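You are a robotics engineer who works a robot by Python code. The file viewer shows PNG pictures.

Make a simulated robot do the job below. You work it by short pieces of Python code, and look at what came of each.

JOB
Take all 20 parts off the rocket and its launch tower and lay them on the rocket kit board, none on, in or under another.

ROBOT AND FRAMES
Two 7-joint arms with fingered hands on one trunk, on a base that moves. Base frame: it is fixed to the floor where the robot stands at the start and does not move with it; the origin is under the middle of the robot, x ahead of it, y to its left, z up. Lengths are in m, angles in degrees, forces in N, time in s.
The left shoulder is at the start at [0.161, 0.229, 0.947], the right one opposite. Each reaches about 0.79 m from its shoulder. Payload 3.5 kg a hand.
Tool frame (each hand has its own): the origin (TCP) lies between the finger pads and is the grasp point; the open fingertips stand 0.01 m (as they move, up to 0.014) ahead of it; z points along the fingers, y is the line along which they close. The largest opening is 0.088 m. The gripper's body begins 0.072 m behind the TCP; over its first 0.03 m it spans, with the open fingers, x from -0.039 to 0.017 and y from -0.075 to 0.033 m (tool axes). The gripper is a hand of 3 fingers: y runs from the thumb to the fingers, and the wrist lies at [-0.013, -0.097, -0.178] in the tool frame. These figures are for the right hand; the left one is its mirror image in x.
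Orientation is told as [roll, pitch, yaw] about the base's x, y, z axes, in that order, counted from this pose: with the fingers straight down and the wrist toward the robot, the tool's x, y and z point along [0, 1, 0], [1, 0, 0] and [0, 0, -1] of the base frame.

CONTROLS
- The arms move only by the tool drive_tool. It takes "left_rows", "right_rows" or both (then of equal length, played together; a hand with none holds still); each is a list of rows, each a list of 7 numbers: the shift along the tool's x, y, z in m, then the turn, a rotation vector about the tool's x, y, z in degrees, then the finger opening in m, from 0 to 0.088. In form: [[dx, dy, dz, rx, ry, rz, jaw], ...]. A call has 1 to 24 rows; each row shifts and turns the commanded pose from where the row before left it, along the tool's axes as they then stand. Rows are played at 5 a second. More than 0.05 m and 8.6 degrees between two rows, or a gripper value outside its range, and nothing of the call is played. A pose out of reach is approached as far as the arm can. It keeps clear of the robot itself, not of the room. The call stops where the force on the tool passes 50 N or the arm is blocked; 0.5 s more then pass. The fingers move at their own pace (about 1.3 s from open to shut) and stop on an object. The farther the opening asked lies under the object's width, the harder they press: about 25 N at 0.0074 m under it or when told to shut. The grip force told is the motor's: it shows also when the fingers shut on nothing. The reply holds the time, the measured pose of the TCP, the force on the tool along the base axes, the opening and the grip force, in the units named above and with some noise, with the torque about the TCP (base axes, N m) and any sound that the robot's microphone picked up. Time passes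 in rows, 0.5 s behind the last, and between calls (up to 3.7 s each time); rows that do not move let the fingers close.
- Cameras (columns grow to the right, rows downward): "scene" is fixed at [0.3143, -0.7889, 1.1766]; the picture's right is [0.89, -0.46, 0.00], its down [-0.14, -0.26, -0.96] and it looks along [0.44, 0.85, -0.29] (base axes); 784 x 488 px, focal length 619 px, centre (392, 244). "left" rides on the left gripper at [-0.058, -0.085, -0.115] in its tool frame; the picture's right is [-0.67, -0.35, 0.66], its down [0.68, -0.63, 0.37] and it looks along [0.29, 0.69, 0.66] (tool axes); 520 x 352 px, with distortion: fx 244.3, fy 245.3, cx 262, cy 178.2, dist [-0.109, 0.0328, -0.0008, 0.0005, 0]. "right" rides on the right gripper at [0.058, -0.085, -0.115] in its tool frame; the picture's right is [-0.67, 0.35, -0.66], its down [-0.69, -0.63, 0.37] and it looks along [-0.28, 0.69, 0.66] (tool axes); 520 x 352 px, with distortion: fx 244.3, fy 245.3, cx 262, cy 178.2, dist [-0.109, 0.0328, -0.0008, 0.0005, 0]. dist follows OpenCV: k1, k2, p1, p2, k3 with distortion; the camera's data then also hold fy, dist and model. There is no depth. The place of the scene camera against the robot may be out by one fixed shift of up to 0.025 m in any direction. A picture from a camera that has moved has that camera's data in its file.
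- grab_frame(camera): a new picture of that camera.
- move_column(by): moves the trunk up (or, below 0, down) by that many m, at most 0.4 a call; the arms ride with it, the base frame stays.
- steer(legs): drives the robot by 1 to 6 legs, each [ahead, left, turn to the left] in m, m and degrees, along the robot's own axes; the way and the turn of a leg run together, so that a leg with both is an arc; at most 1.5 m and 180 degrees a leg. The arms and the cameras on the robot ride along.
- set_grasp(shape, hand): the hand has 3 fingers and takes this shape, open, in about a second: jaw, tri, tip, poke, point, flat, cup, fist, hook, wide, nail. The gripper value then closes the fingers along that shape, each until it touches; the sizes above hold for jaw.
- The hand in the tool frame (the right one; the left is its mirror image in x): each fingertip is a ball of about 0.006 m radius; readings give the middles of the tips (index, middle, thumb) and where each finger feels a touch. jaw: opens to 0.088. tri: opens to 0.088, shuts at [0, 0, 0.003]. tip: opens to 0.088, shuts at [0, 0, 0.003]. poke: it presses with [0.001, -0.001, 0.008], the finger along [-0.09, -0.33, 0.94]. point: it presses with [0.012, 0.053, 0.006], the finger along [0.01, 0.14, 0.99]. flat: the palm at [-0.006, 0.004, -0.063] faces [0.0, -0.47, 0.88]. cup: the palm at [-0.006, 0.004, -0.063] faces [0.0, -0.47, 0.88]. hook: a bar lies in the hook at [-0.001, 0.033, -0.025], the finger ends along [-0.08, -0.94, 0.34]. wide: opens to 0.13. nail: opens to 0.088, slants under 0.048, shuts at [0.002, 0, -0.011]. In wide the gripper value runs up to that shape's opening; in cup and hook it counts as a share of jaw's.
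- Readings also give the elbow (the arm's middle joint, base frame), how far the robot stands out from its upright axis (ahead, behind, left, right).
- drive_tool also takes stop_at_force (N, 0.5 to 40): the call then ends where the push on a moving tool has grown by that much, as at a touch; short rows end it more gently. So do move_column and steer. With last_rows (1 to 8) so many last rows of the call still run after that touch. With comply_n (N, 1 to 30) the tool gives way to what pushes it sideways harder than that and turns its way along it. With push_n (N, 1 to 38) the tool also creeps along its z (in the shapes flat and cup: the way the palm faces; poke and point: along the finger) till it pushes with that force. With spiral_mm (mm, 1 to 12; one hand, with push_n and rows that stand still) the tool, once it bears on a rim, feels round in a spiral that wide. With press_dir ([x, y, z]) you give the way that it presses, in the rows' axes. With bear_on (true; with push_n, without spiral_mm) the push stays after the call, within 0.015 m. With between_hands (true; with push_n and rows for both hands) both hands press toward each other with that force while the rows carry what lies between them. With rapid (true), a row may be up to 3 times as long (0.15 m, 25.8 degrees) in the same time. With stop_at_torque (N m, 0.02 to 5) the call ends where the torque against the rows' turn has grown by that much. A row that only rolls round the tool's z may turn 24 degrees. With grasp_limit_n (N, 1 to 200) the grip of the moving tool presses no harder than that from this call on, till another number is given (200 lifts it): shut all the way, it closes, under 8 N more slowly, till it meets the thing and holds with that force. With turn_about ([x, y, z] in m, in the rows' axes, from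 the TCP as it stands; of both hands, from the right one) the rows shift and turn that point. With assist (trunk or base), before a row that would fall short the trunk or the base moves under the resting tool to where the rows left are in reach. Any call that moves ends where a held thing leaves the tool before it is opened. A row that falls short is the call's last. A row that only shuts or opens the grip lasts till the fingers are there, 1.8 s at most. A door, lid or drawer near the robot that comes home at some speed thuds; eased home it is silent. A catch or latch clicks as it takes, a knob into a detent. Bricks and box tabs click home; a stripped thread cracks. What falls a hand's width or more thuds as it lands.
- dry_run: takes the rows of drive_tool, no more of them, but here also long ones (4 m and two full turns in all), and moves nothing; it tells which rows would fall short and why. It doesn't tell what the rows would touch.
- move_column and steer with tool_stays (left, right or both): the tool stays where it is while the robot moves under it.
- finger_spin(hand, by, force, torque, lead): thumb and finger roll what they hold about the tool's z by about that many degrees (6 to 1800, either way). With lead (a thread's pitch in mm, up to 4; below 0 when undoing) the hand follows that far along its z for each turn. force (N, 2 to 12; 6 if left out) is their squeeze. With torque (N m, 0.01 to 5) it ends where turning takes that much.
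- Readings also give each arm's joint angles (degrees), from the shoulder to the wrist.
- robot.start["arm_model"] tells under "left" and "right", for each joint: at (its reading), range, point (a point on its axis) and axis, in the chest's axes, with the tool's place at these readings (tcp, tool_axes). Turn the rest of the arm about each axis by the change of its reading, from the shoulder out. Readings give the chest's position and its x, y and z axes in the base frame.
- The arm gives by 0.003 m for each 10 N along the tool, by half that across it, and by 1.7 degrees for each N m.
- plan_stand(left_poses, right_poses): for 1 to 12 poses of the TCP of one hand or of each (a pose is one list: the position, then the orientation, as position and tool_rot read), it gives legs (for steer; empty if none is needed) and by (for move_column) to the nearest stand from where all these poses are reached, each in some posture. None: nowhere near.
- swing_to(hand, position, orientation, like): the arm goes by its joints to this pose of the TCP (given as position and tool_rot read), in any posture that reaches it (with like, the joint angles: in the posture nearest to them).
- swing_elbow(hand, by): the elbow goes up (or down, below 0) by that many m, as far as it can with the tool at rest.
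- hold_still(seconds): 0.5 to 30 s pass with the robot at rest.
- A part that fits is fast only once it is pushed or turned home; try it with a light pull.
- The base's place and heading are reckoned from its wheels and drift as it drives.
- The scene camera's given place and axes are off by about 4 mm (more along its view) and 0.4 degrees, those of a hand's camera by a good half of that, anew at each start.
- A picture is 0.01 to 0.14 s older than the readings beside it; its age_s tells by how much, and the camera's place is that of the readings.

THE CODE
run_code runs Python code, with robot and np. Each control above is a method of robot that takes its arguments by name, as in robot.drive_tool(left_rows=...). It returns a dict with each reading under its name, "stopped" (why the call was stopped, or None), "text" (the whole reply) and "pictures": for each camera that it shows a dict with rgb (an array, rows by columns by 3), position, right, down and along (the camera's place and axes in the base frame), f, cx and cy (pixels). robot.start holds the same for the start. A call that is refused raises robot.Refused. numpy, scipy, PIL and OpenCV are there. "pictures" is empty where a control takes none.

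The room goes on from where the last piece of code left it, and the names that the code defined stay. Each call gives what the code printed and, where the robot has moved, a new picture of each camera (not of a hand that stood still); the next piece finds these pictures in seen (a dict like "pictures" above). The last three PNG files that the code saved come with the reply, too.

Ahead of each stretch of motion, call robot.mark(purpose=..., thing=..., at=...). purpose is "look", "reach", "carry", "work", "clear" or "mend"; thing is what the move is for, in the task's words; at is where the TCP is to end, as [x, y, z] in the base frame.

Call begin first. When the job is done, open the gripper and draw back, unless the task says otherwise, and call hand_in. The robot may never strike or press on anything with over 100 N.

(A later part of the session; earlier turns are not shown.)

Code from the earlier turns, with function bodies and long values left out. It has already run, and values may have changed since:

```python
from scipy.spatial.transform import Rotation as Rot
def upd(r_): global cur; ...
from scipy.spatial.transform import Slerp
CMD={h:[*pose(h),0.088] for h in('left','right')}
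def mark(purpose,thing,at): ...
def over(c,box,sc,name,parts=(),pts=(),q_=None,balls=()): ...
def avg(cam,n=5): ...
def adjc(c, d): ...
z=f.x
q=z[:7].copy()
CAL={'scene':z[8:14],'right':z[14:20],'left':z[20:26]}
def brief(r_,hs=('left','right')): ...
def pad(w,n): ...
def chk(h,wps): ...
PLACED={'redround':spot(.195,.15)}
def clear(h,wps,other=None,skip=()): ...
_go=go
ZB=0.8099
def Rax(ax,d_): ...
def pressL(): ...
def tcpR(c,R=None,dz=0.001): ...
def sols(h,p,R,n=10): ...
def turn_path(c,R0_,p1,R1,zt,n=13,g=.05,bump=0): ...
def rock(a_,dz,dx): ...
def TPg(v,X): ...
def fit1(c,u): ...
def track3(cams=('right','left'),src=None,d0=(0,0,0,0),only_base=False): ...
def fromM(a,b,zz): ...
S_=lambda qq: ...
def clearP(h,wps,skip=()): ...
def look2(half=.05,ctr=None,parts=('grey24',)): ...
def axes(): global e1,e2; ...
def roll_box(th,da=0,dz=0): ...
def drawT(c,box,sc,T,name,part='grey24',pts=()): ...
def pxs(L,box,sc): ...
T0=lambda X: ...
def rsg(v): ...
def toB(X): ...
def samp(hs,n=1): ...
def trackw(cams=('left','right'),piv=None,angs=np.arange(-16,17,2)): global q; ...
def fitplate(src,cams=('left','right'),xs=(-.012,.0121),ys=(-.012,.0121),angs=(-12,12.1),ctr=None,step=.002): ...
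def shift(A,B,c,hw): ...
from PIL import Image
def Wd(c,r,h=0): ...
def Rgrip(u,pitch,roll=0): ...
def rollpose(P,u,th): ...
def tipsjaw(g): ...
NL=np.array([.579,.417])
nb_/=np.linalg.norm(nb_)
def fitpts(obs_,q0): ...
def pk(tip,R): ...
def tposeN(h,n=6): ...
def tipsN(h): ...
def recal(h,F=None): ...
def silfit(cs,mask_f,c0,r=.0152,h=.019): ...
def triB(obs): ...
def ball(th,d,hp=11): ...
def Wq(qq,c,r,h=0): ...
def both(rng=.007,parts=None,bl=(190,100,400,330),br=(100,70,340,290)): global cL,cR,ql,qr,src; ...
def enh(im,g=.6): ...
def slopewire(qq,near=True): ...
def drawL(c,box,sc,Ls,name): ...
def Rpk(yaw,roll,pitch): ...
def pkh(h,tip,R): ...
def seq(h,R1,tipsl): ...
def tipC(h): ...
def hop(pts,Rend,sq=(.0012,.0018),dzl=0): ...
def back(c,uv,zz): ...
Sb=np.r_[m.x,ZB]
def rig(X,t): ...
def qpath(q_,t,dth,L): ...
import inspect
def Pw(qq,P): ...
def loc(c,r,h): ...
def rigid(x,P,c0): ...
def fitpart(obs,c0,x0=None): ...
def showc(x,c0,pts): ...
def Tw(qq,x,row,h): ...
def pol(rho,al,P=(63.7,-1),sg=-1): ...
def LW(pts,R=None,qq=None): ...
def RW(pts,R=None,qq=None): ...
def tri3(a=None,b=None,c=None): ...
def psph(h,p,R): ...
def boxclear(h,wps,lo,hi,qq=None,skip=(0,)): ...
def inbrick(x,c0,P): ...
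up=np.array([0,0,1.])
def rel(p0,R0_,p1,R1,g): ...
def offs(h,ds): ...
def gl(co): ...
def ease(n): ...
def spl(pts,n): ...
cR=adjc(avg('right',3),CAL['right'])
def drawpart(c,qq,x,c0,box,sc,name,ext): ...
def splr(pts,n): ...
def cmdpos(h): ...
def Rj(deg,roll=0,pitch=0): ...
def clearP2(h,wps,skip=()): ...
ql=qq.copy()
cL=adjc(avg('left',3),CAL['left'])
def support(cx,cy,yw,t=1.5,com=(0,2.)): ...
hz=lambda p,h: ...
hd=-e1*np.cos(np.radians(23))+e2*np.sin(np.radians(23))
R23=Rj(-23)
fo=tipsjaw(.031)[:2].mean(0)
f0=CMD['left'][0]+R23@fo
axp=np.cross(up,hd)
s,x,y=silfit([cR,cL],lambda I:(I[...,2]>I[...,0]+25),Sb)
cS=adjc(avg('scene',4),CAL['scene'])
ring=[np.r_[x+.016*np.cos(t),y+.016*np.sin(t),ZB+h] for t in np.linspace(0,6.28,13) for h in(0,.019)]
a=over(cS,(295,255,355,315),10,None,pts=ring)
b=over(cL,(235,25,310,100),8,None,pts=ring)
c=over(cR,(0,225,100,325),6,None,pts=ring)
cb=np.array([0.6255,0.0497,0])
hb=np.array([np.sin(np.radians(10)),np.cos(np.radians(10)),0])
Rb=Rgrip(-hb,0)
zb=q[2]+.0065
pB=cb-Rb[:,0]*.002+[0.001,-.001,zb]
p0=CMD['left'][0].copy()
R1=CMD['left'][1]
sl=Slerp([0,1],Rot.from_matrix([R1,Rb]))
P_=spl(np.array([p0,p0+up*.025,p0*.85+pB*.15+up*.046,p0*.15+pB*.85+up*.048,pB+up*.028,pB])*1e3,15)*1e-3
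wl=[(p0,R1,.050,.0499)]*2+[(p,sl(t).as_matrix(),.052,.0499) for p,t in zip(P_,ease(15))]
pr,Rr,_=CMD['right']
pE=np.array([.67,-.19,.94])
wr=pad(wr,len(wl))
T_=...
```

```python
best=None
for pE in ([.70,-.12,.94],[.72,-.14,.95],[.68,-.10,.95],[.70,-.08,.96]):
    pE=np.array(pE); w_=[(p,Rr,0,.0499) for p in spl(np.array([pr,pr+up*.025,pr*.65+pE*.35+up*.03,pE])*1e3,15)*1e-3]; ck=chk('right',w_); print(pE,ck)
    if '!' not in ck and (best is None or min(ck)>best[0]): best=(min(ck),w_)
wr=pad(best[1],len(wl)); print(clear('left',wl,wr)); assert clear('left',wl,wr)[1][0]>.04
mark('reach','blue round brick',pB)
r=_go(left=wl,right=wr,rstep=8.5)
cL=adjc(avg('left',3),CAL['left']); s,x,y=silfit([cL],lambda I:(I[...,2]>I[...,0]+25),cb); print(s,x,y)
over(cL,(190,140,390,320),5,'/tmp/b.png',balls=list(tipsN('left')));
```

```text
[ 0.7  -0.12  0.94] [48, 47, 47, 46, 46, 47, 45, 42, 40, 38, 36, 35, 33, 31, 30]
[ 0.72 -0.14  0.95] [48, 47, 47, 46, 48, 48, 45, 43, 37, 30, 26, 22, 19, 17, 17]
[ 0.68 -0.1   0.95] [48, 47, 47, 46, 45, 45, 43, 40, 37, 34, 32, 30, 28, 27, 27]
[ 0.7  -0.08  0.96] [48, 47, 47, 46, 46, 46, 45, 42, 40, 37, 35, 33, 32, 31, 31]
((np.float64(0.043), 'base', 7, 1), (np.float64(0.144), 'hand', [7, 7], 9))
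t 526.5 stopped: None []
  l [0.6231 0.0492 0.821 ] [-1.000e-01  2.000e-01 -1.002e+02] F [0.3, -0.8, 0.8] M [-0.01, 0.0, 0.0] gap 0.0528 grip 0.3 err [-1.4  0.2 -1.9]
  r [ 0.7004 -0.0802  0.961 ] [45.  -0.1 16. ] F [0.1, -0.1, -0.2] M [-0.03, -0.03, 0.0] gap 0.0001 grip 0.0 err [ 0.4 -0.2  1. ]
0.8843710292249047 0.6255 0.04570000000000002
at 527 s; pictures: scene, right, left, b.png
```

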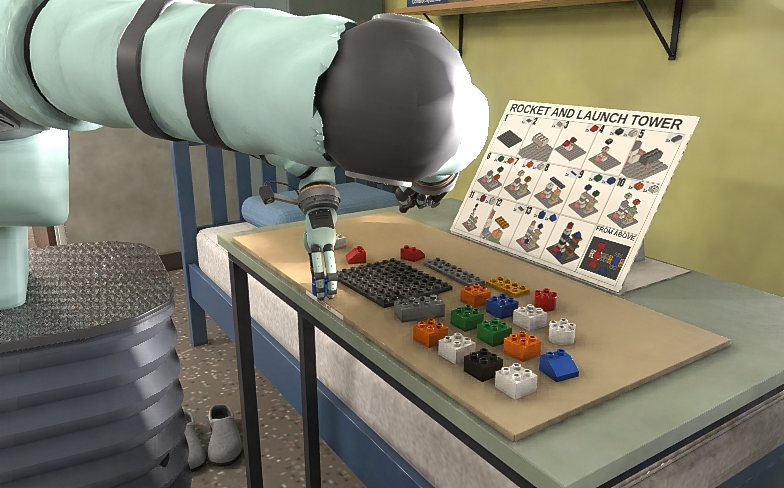

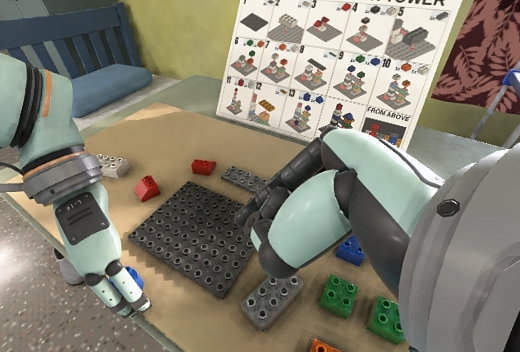

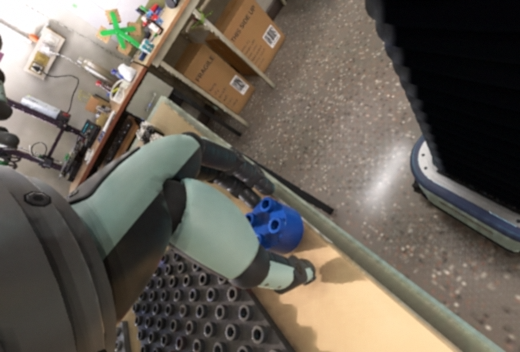

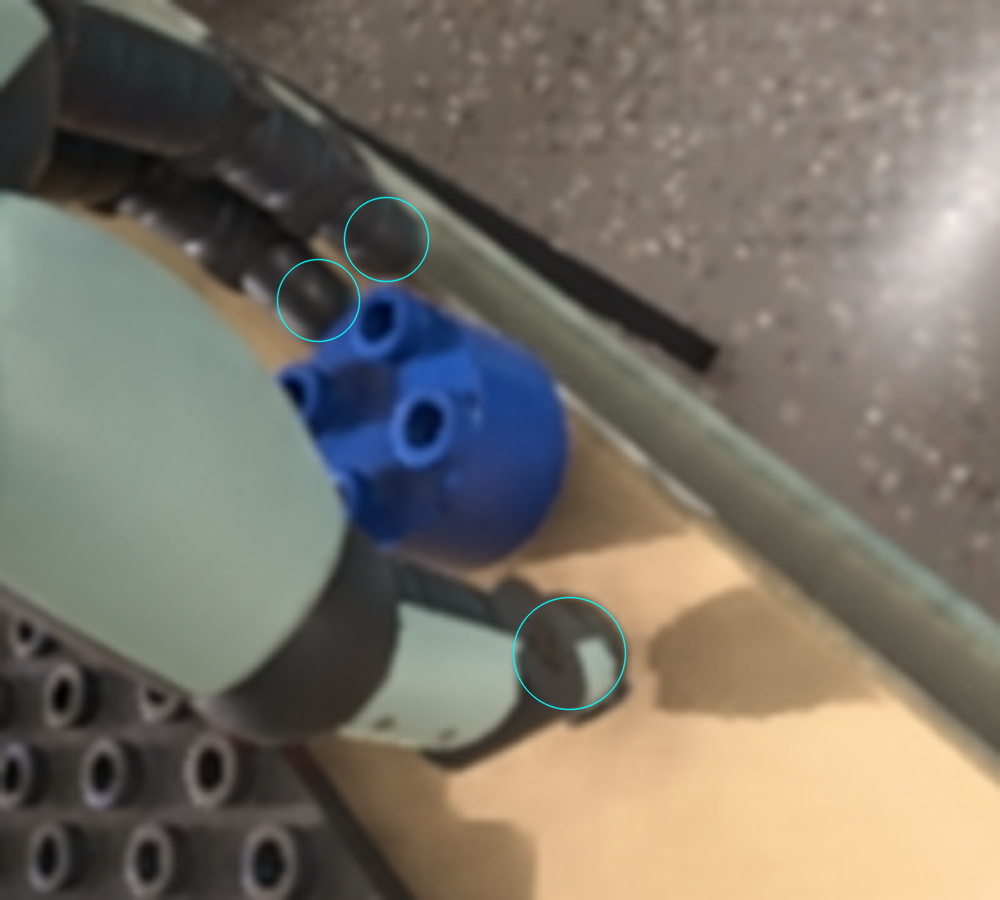

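```python
p0=CMD['left'][0].copy()+up*.002
wl=[(p0,Rb,.038,.0499)]+[(p0+hb*s*1e-3,Rb,.038,.0499) for s in(2,8,19,34,52,70,85,95,100,101)]
print(chk('left',wl),clearP('left',wl))
mark('carry','blue round brick',wl[-1][0])
r=_go(left=wl,rstep=8.5)
cL=adjc(avg('left',3),CAL['left']); cR=adjc(avg('right',3),CAL['right'])
s,x,y=silfit([cL],lambda I:(I[...,2]>I[...,0]+25),wl[-1][0]); print(s,x,y,(np.array([x,y])-NL)@nb_)
assert s>.6 and np.linalg.norm(np.array([x,y])-wl[-1][0][:2])<.012
p1=wl[-1][0]; pE=np.array([.60,.22,.95])
w2=[(p1,Rb,.06,.0499),(p1+up*.002,Rb,.075,.0499)]+[(p,Rb,.088,.0499) for p in spl(np.array([p1+up*.002,p1+up*.04,p1*.7+pE*.3+up*.045,pE])*1e3,10)*1e-3]
ck=chk('left',w2); print(ck); assert '!' not in ck
mark('clear','blue round brick',pE)
r=_go(left=w2,rstep=8.5)
```

```text
[43, 43, 43, 43, 43, 44, 44, 45, 45, 45, 45] (np.float64(0.03), 'blueround', 7, 2)
t 529.0 stopped: None []
  l [0.6403 0.1503 0.8238] [-1.000e-01  1.000e-01 -1.001e+02] F [-0.8, 0.3, 0.4] M [0.01, 0.0, 0.03] gap 0.0374 grip 0.0 err [-1.7  1.8 -1.2]
  r [ 0.7002 -0.0799  0.961 ] [45. -0. 16.] F [0.8, 0.3, 0.2] M [-0.03, 0.03, 0.01] gap 0.0001 grip 0.0 err [0.2 0.1 1. ]
0.891725352112676 0.6410688504383355 0.1445128794095669 0.036266802298693834
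[46, 46, 45, 44, 42, 40, 37, 34, 32, 30, 29, 28]
t 532.4 stopped: None []
  l [0.5994 0.2216 0.948 ] [-1.000e-01  1.000e-01 -1.001e+02] F [-0.6, 0.3, -0.8] M [-0.01, -0.03, -0.02] gap 0.0869 grip 0.1 err [-0.6  1.6 -2. ]
  r [ 0.7002 -0.0786  0.9607] [45.1 -0.  16. ] F [0.2, -0.2, 0.6] M [0.0, 0.02, 0.0] gap 0.0001 grip 0.2 err [0.2 1.4 0.7]
at 532 s; pictures: scene, left
```

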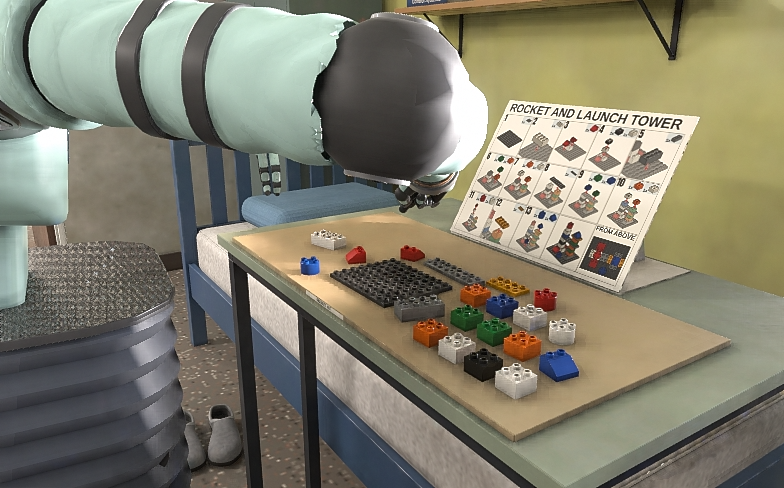

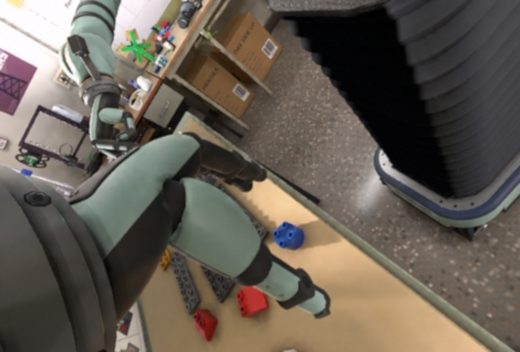

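```python
mark('clear','rocket kit board',CMD['right'][0])
r=upd(robot.set_grasp(shape='jaw',hand='right')); brief(r)
s=avg('scene',6)['rgb']; s0=robot.start['pictures']['scene']['rgb']
Image.fromarray(s[205:420,270:630]).resize((1800,1075),Image.LANCZOS).save('/tmp/a.png')
Image.fromarray(np.vstack([s0,s])).resize((1176,1464),Image.LANCZOS).save('/tmp/b.png')
Image.fromarray(avg('right',4)['rgb']).resize((1560,1056),Image.LANCZOS).save('/tmp/c.png')
print('plate drift',((ql[:2]-z[:2])*1e3).round(1),np.degrees(ql[3]-z[3]).round(1))
```

```text
t 533.3 stopped: None []
  l [0.5995 0.2212 0.9479] [-1.000e-01  1.000e-01 -1.002e+02] F [0.6, -0.3, -0.6] M [-0.02, 0.02, -0.01] gap 0.0869 grip 0.0 err [-0.5  1.2 -2.1]
  r [ 0.7002 -0.0786  0.9607] [45.1 -0.  16. ] F [0.2, 0.0, -1.0] M [0.0, -0.03, -0.01] gap 0.0808 grip 0.1 err [0.2 1.4 0.7]
plate drift [14.2 13.4] -0.1
at 533 s; pictures: scene, right, a.png, b.png, c.png
```

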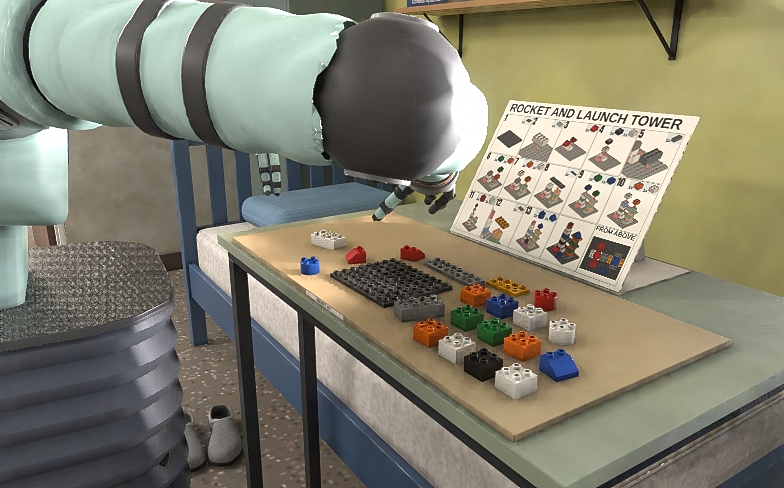

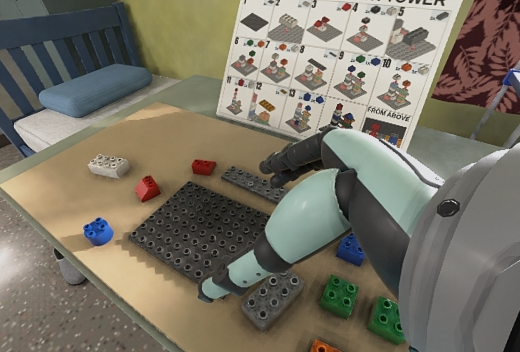

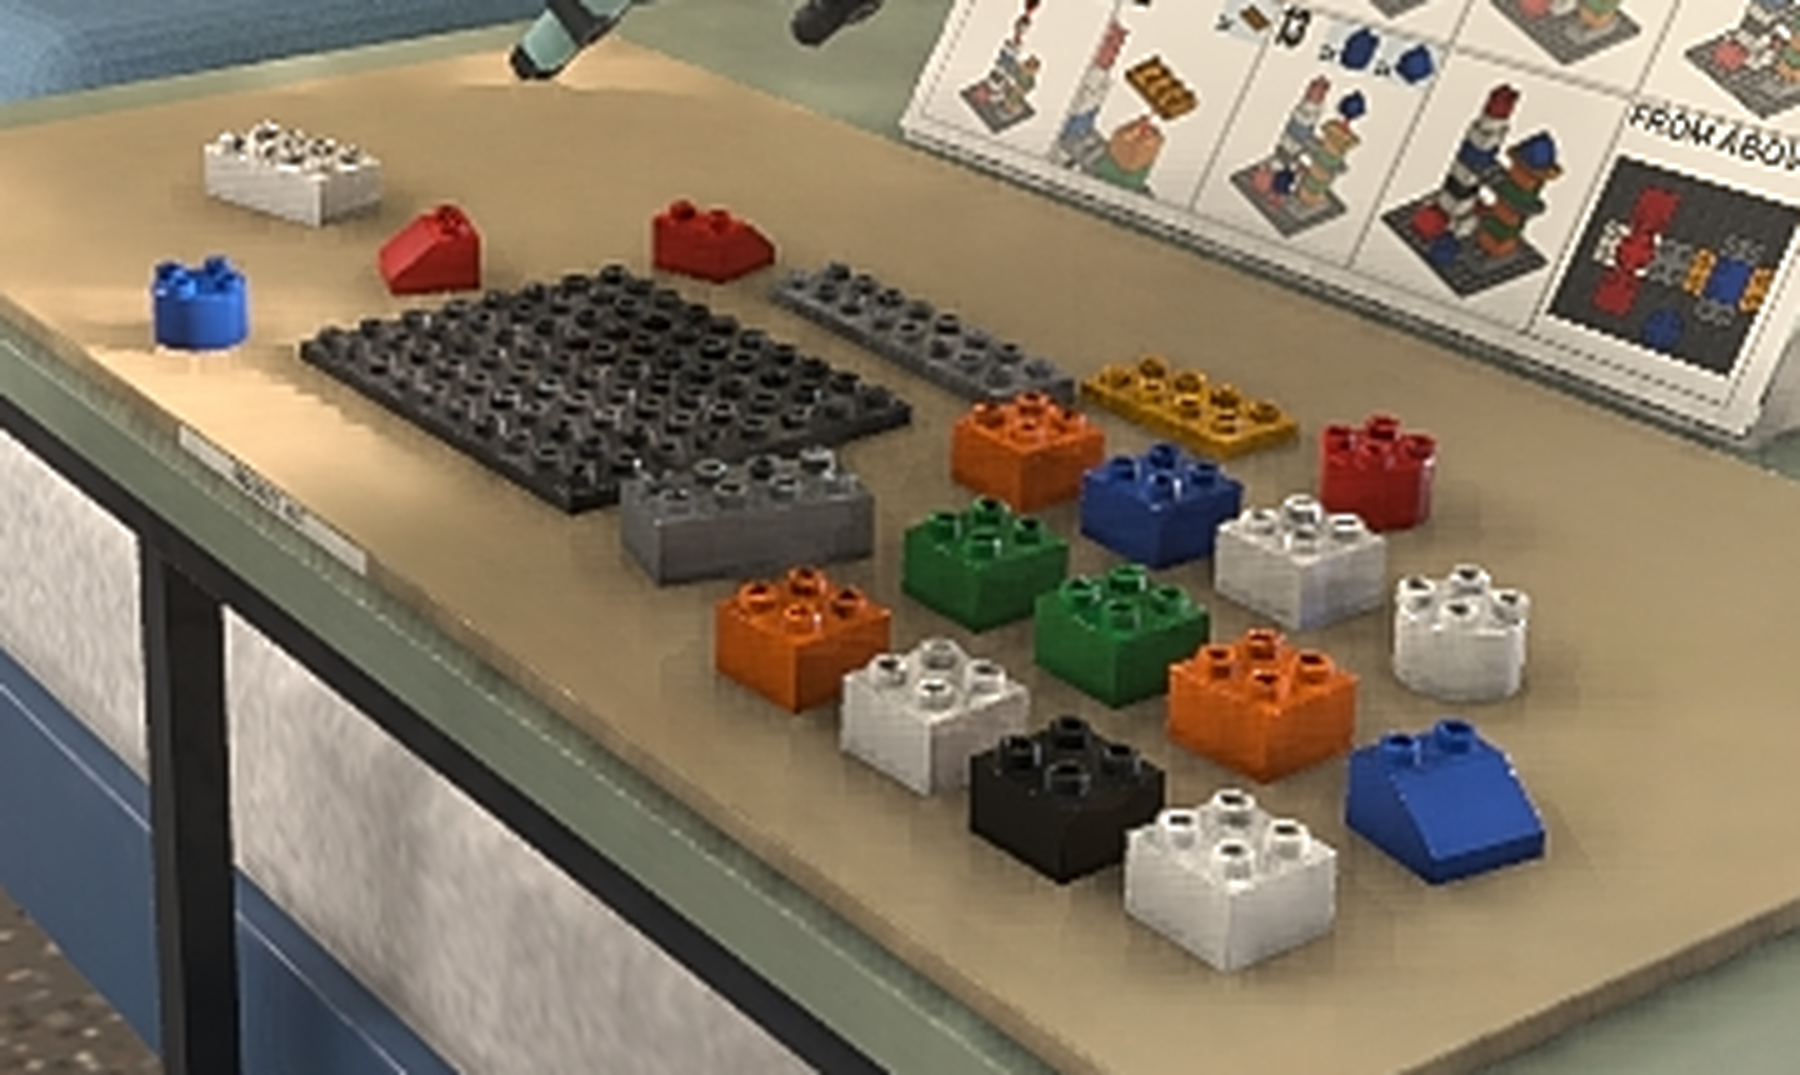

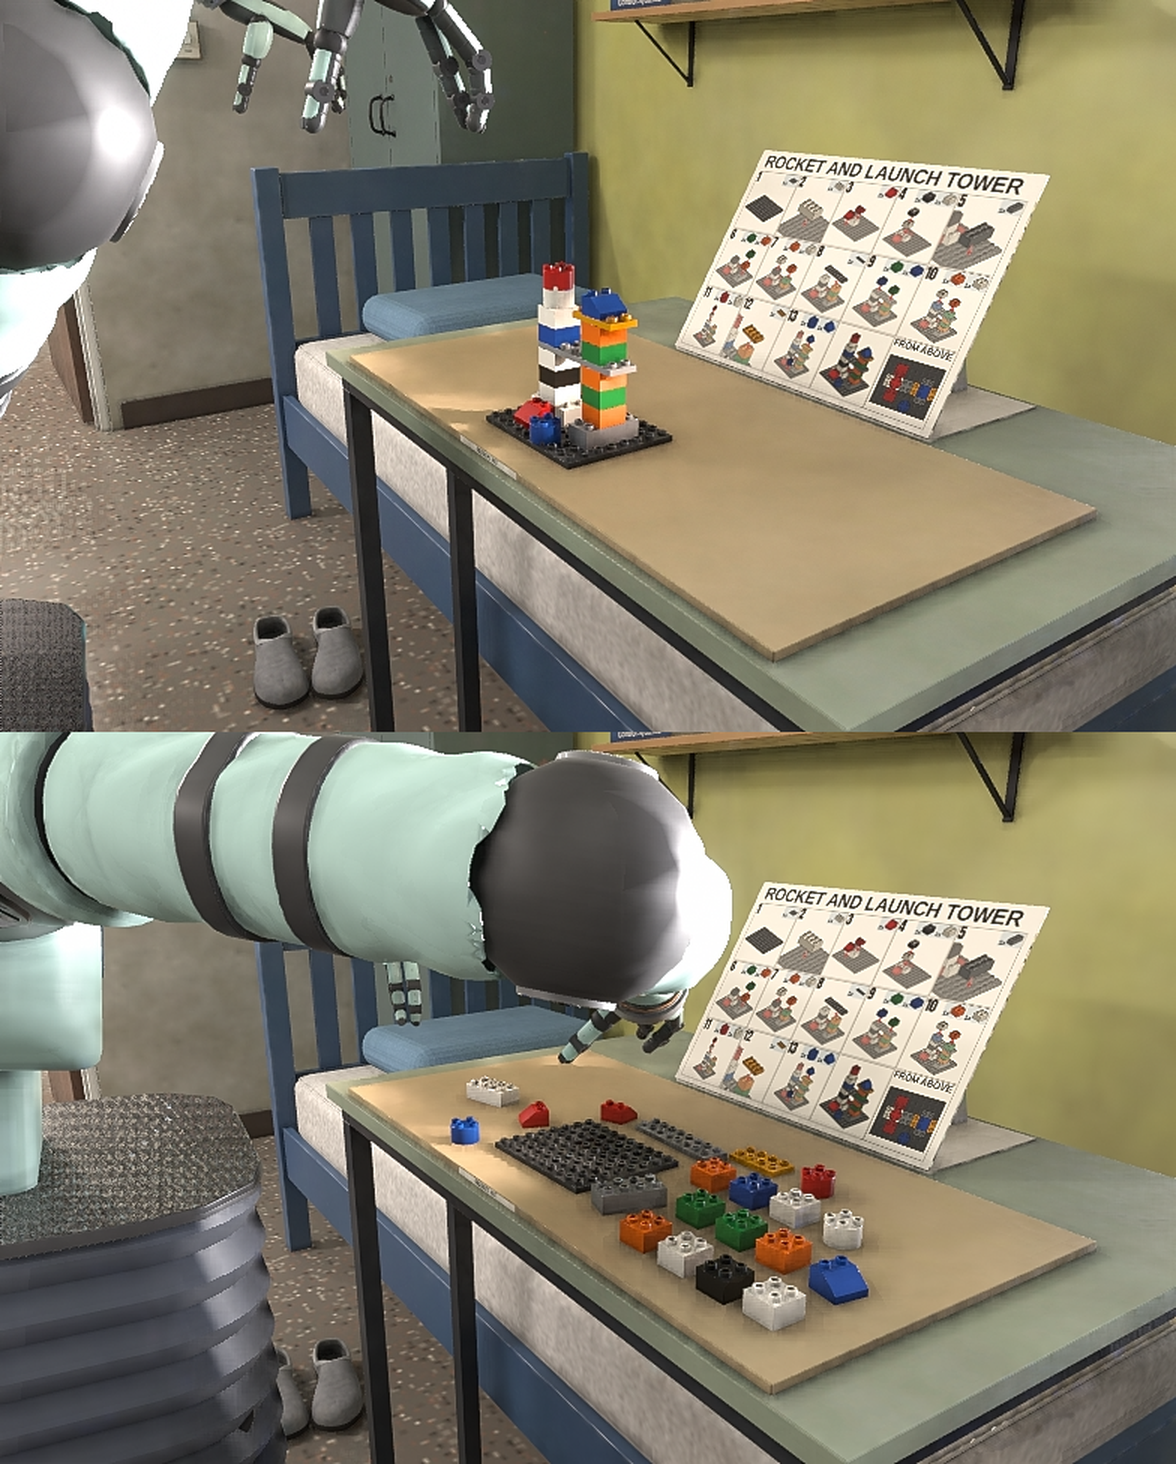

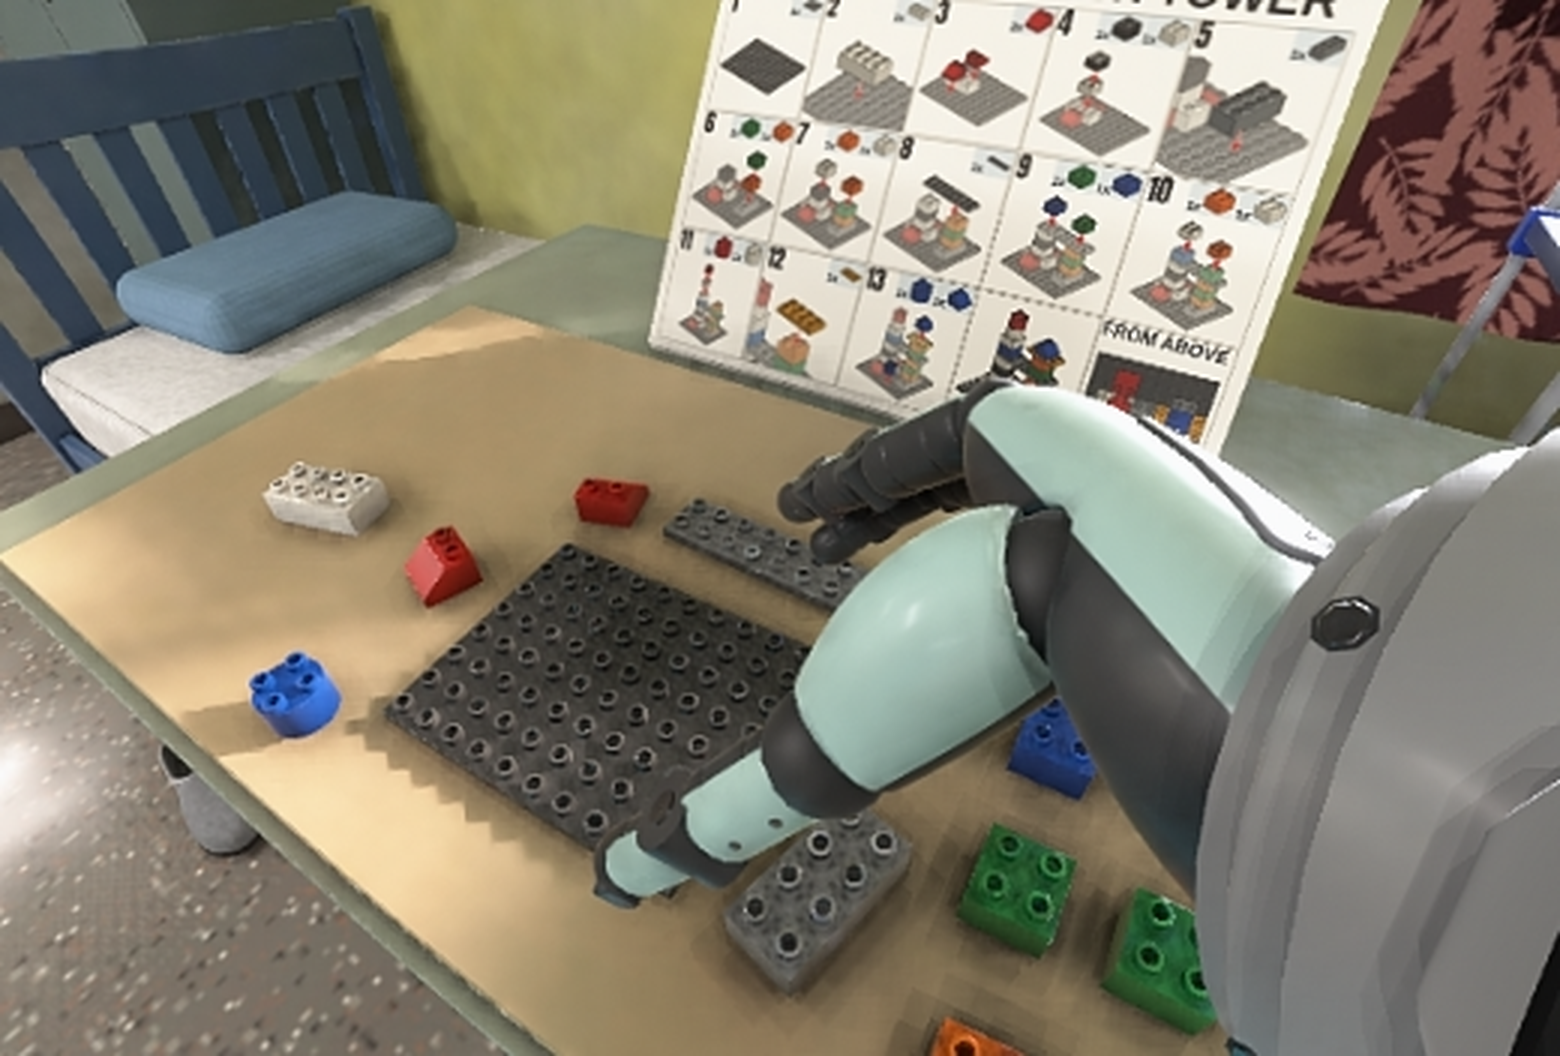

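Request:
hand_in()

```text
Handed in.
```

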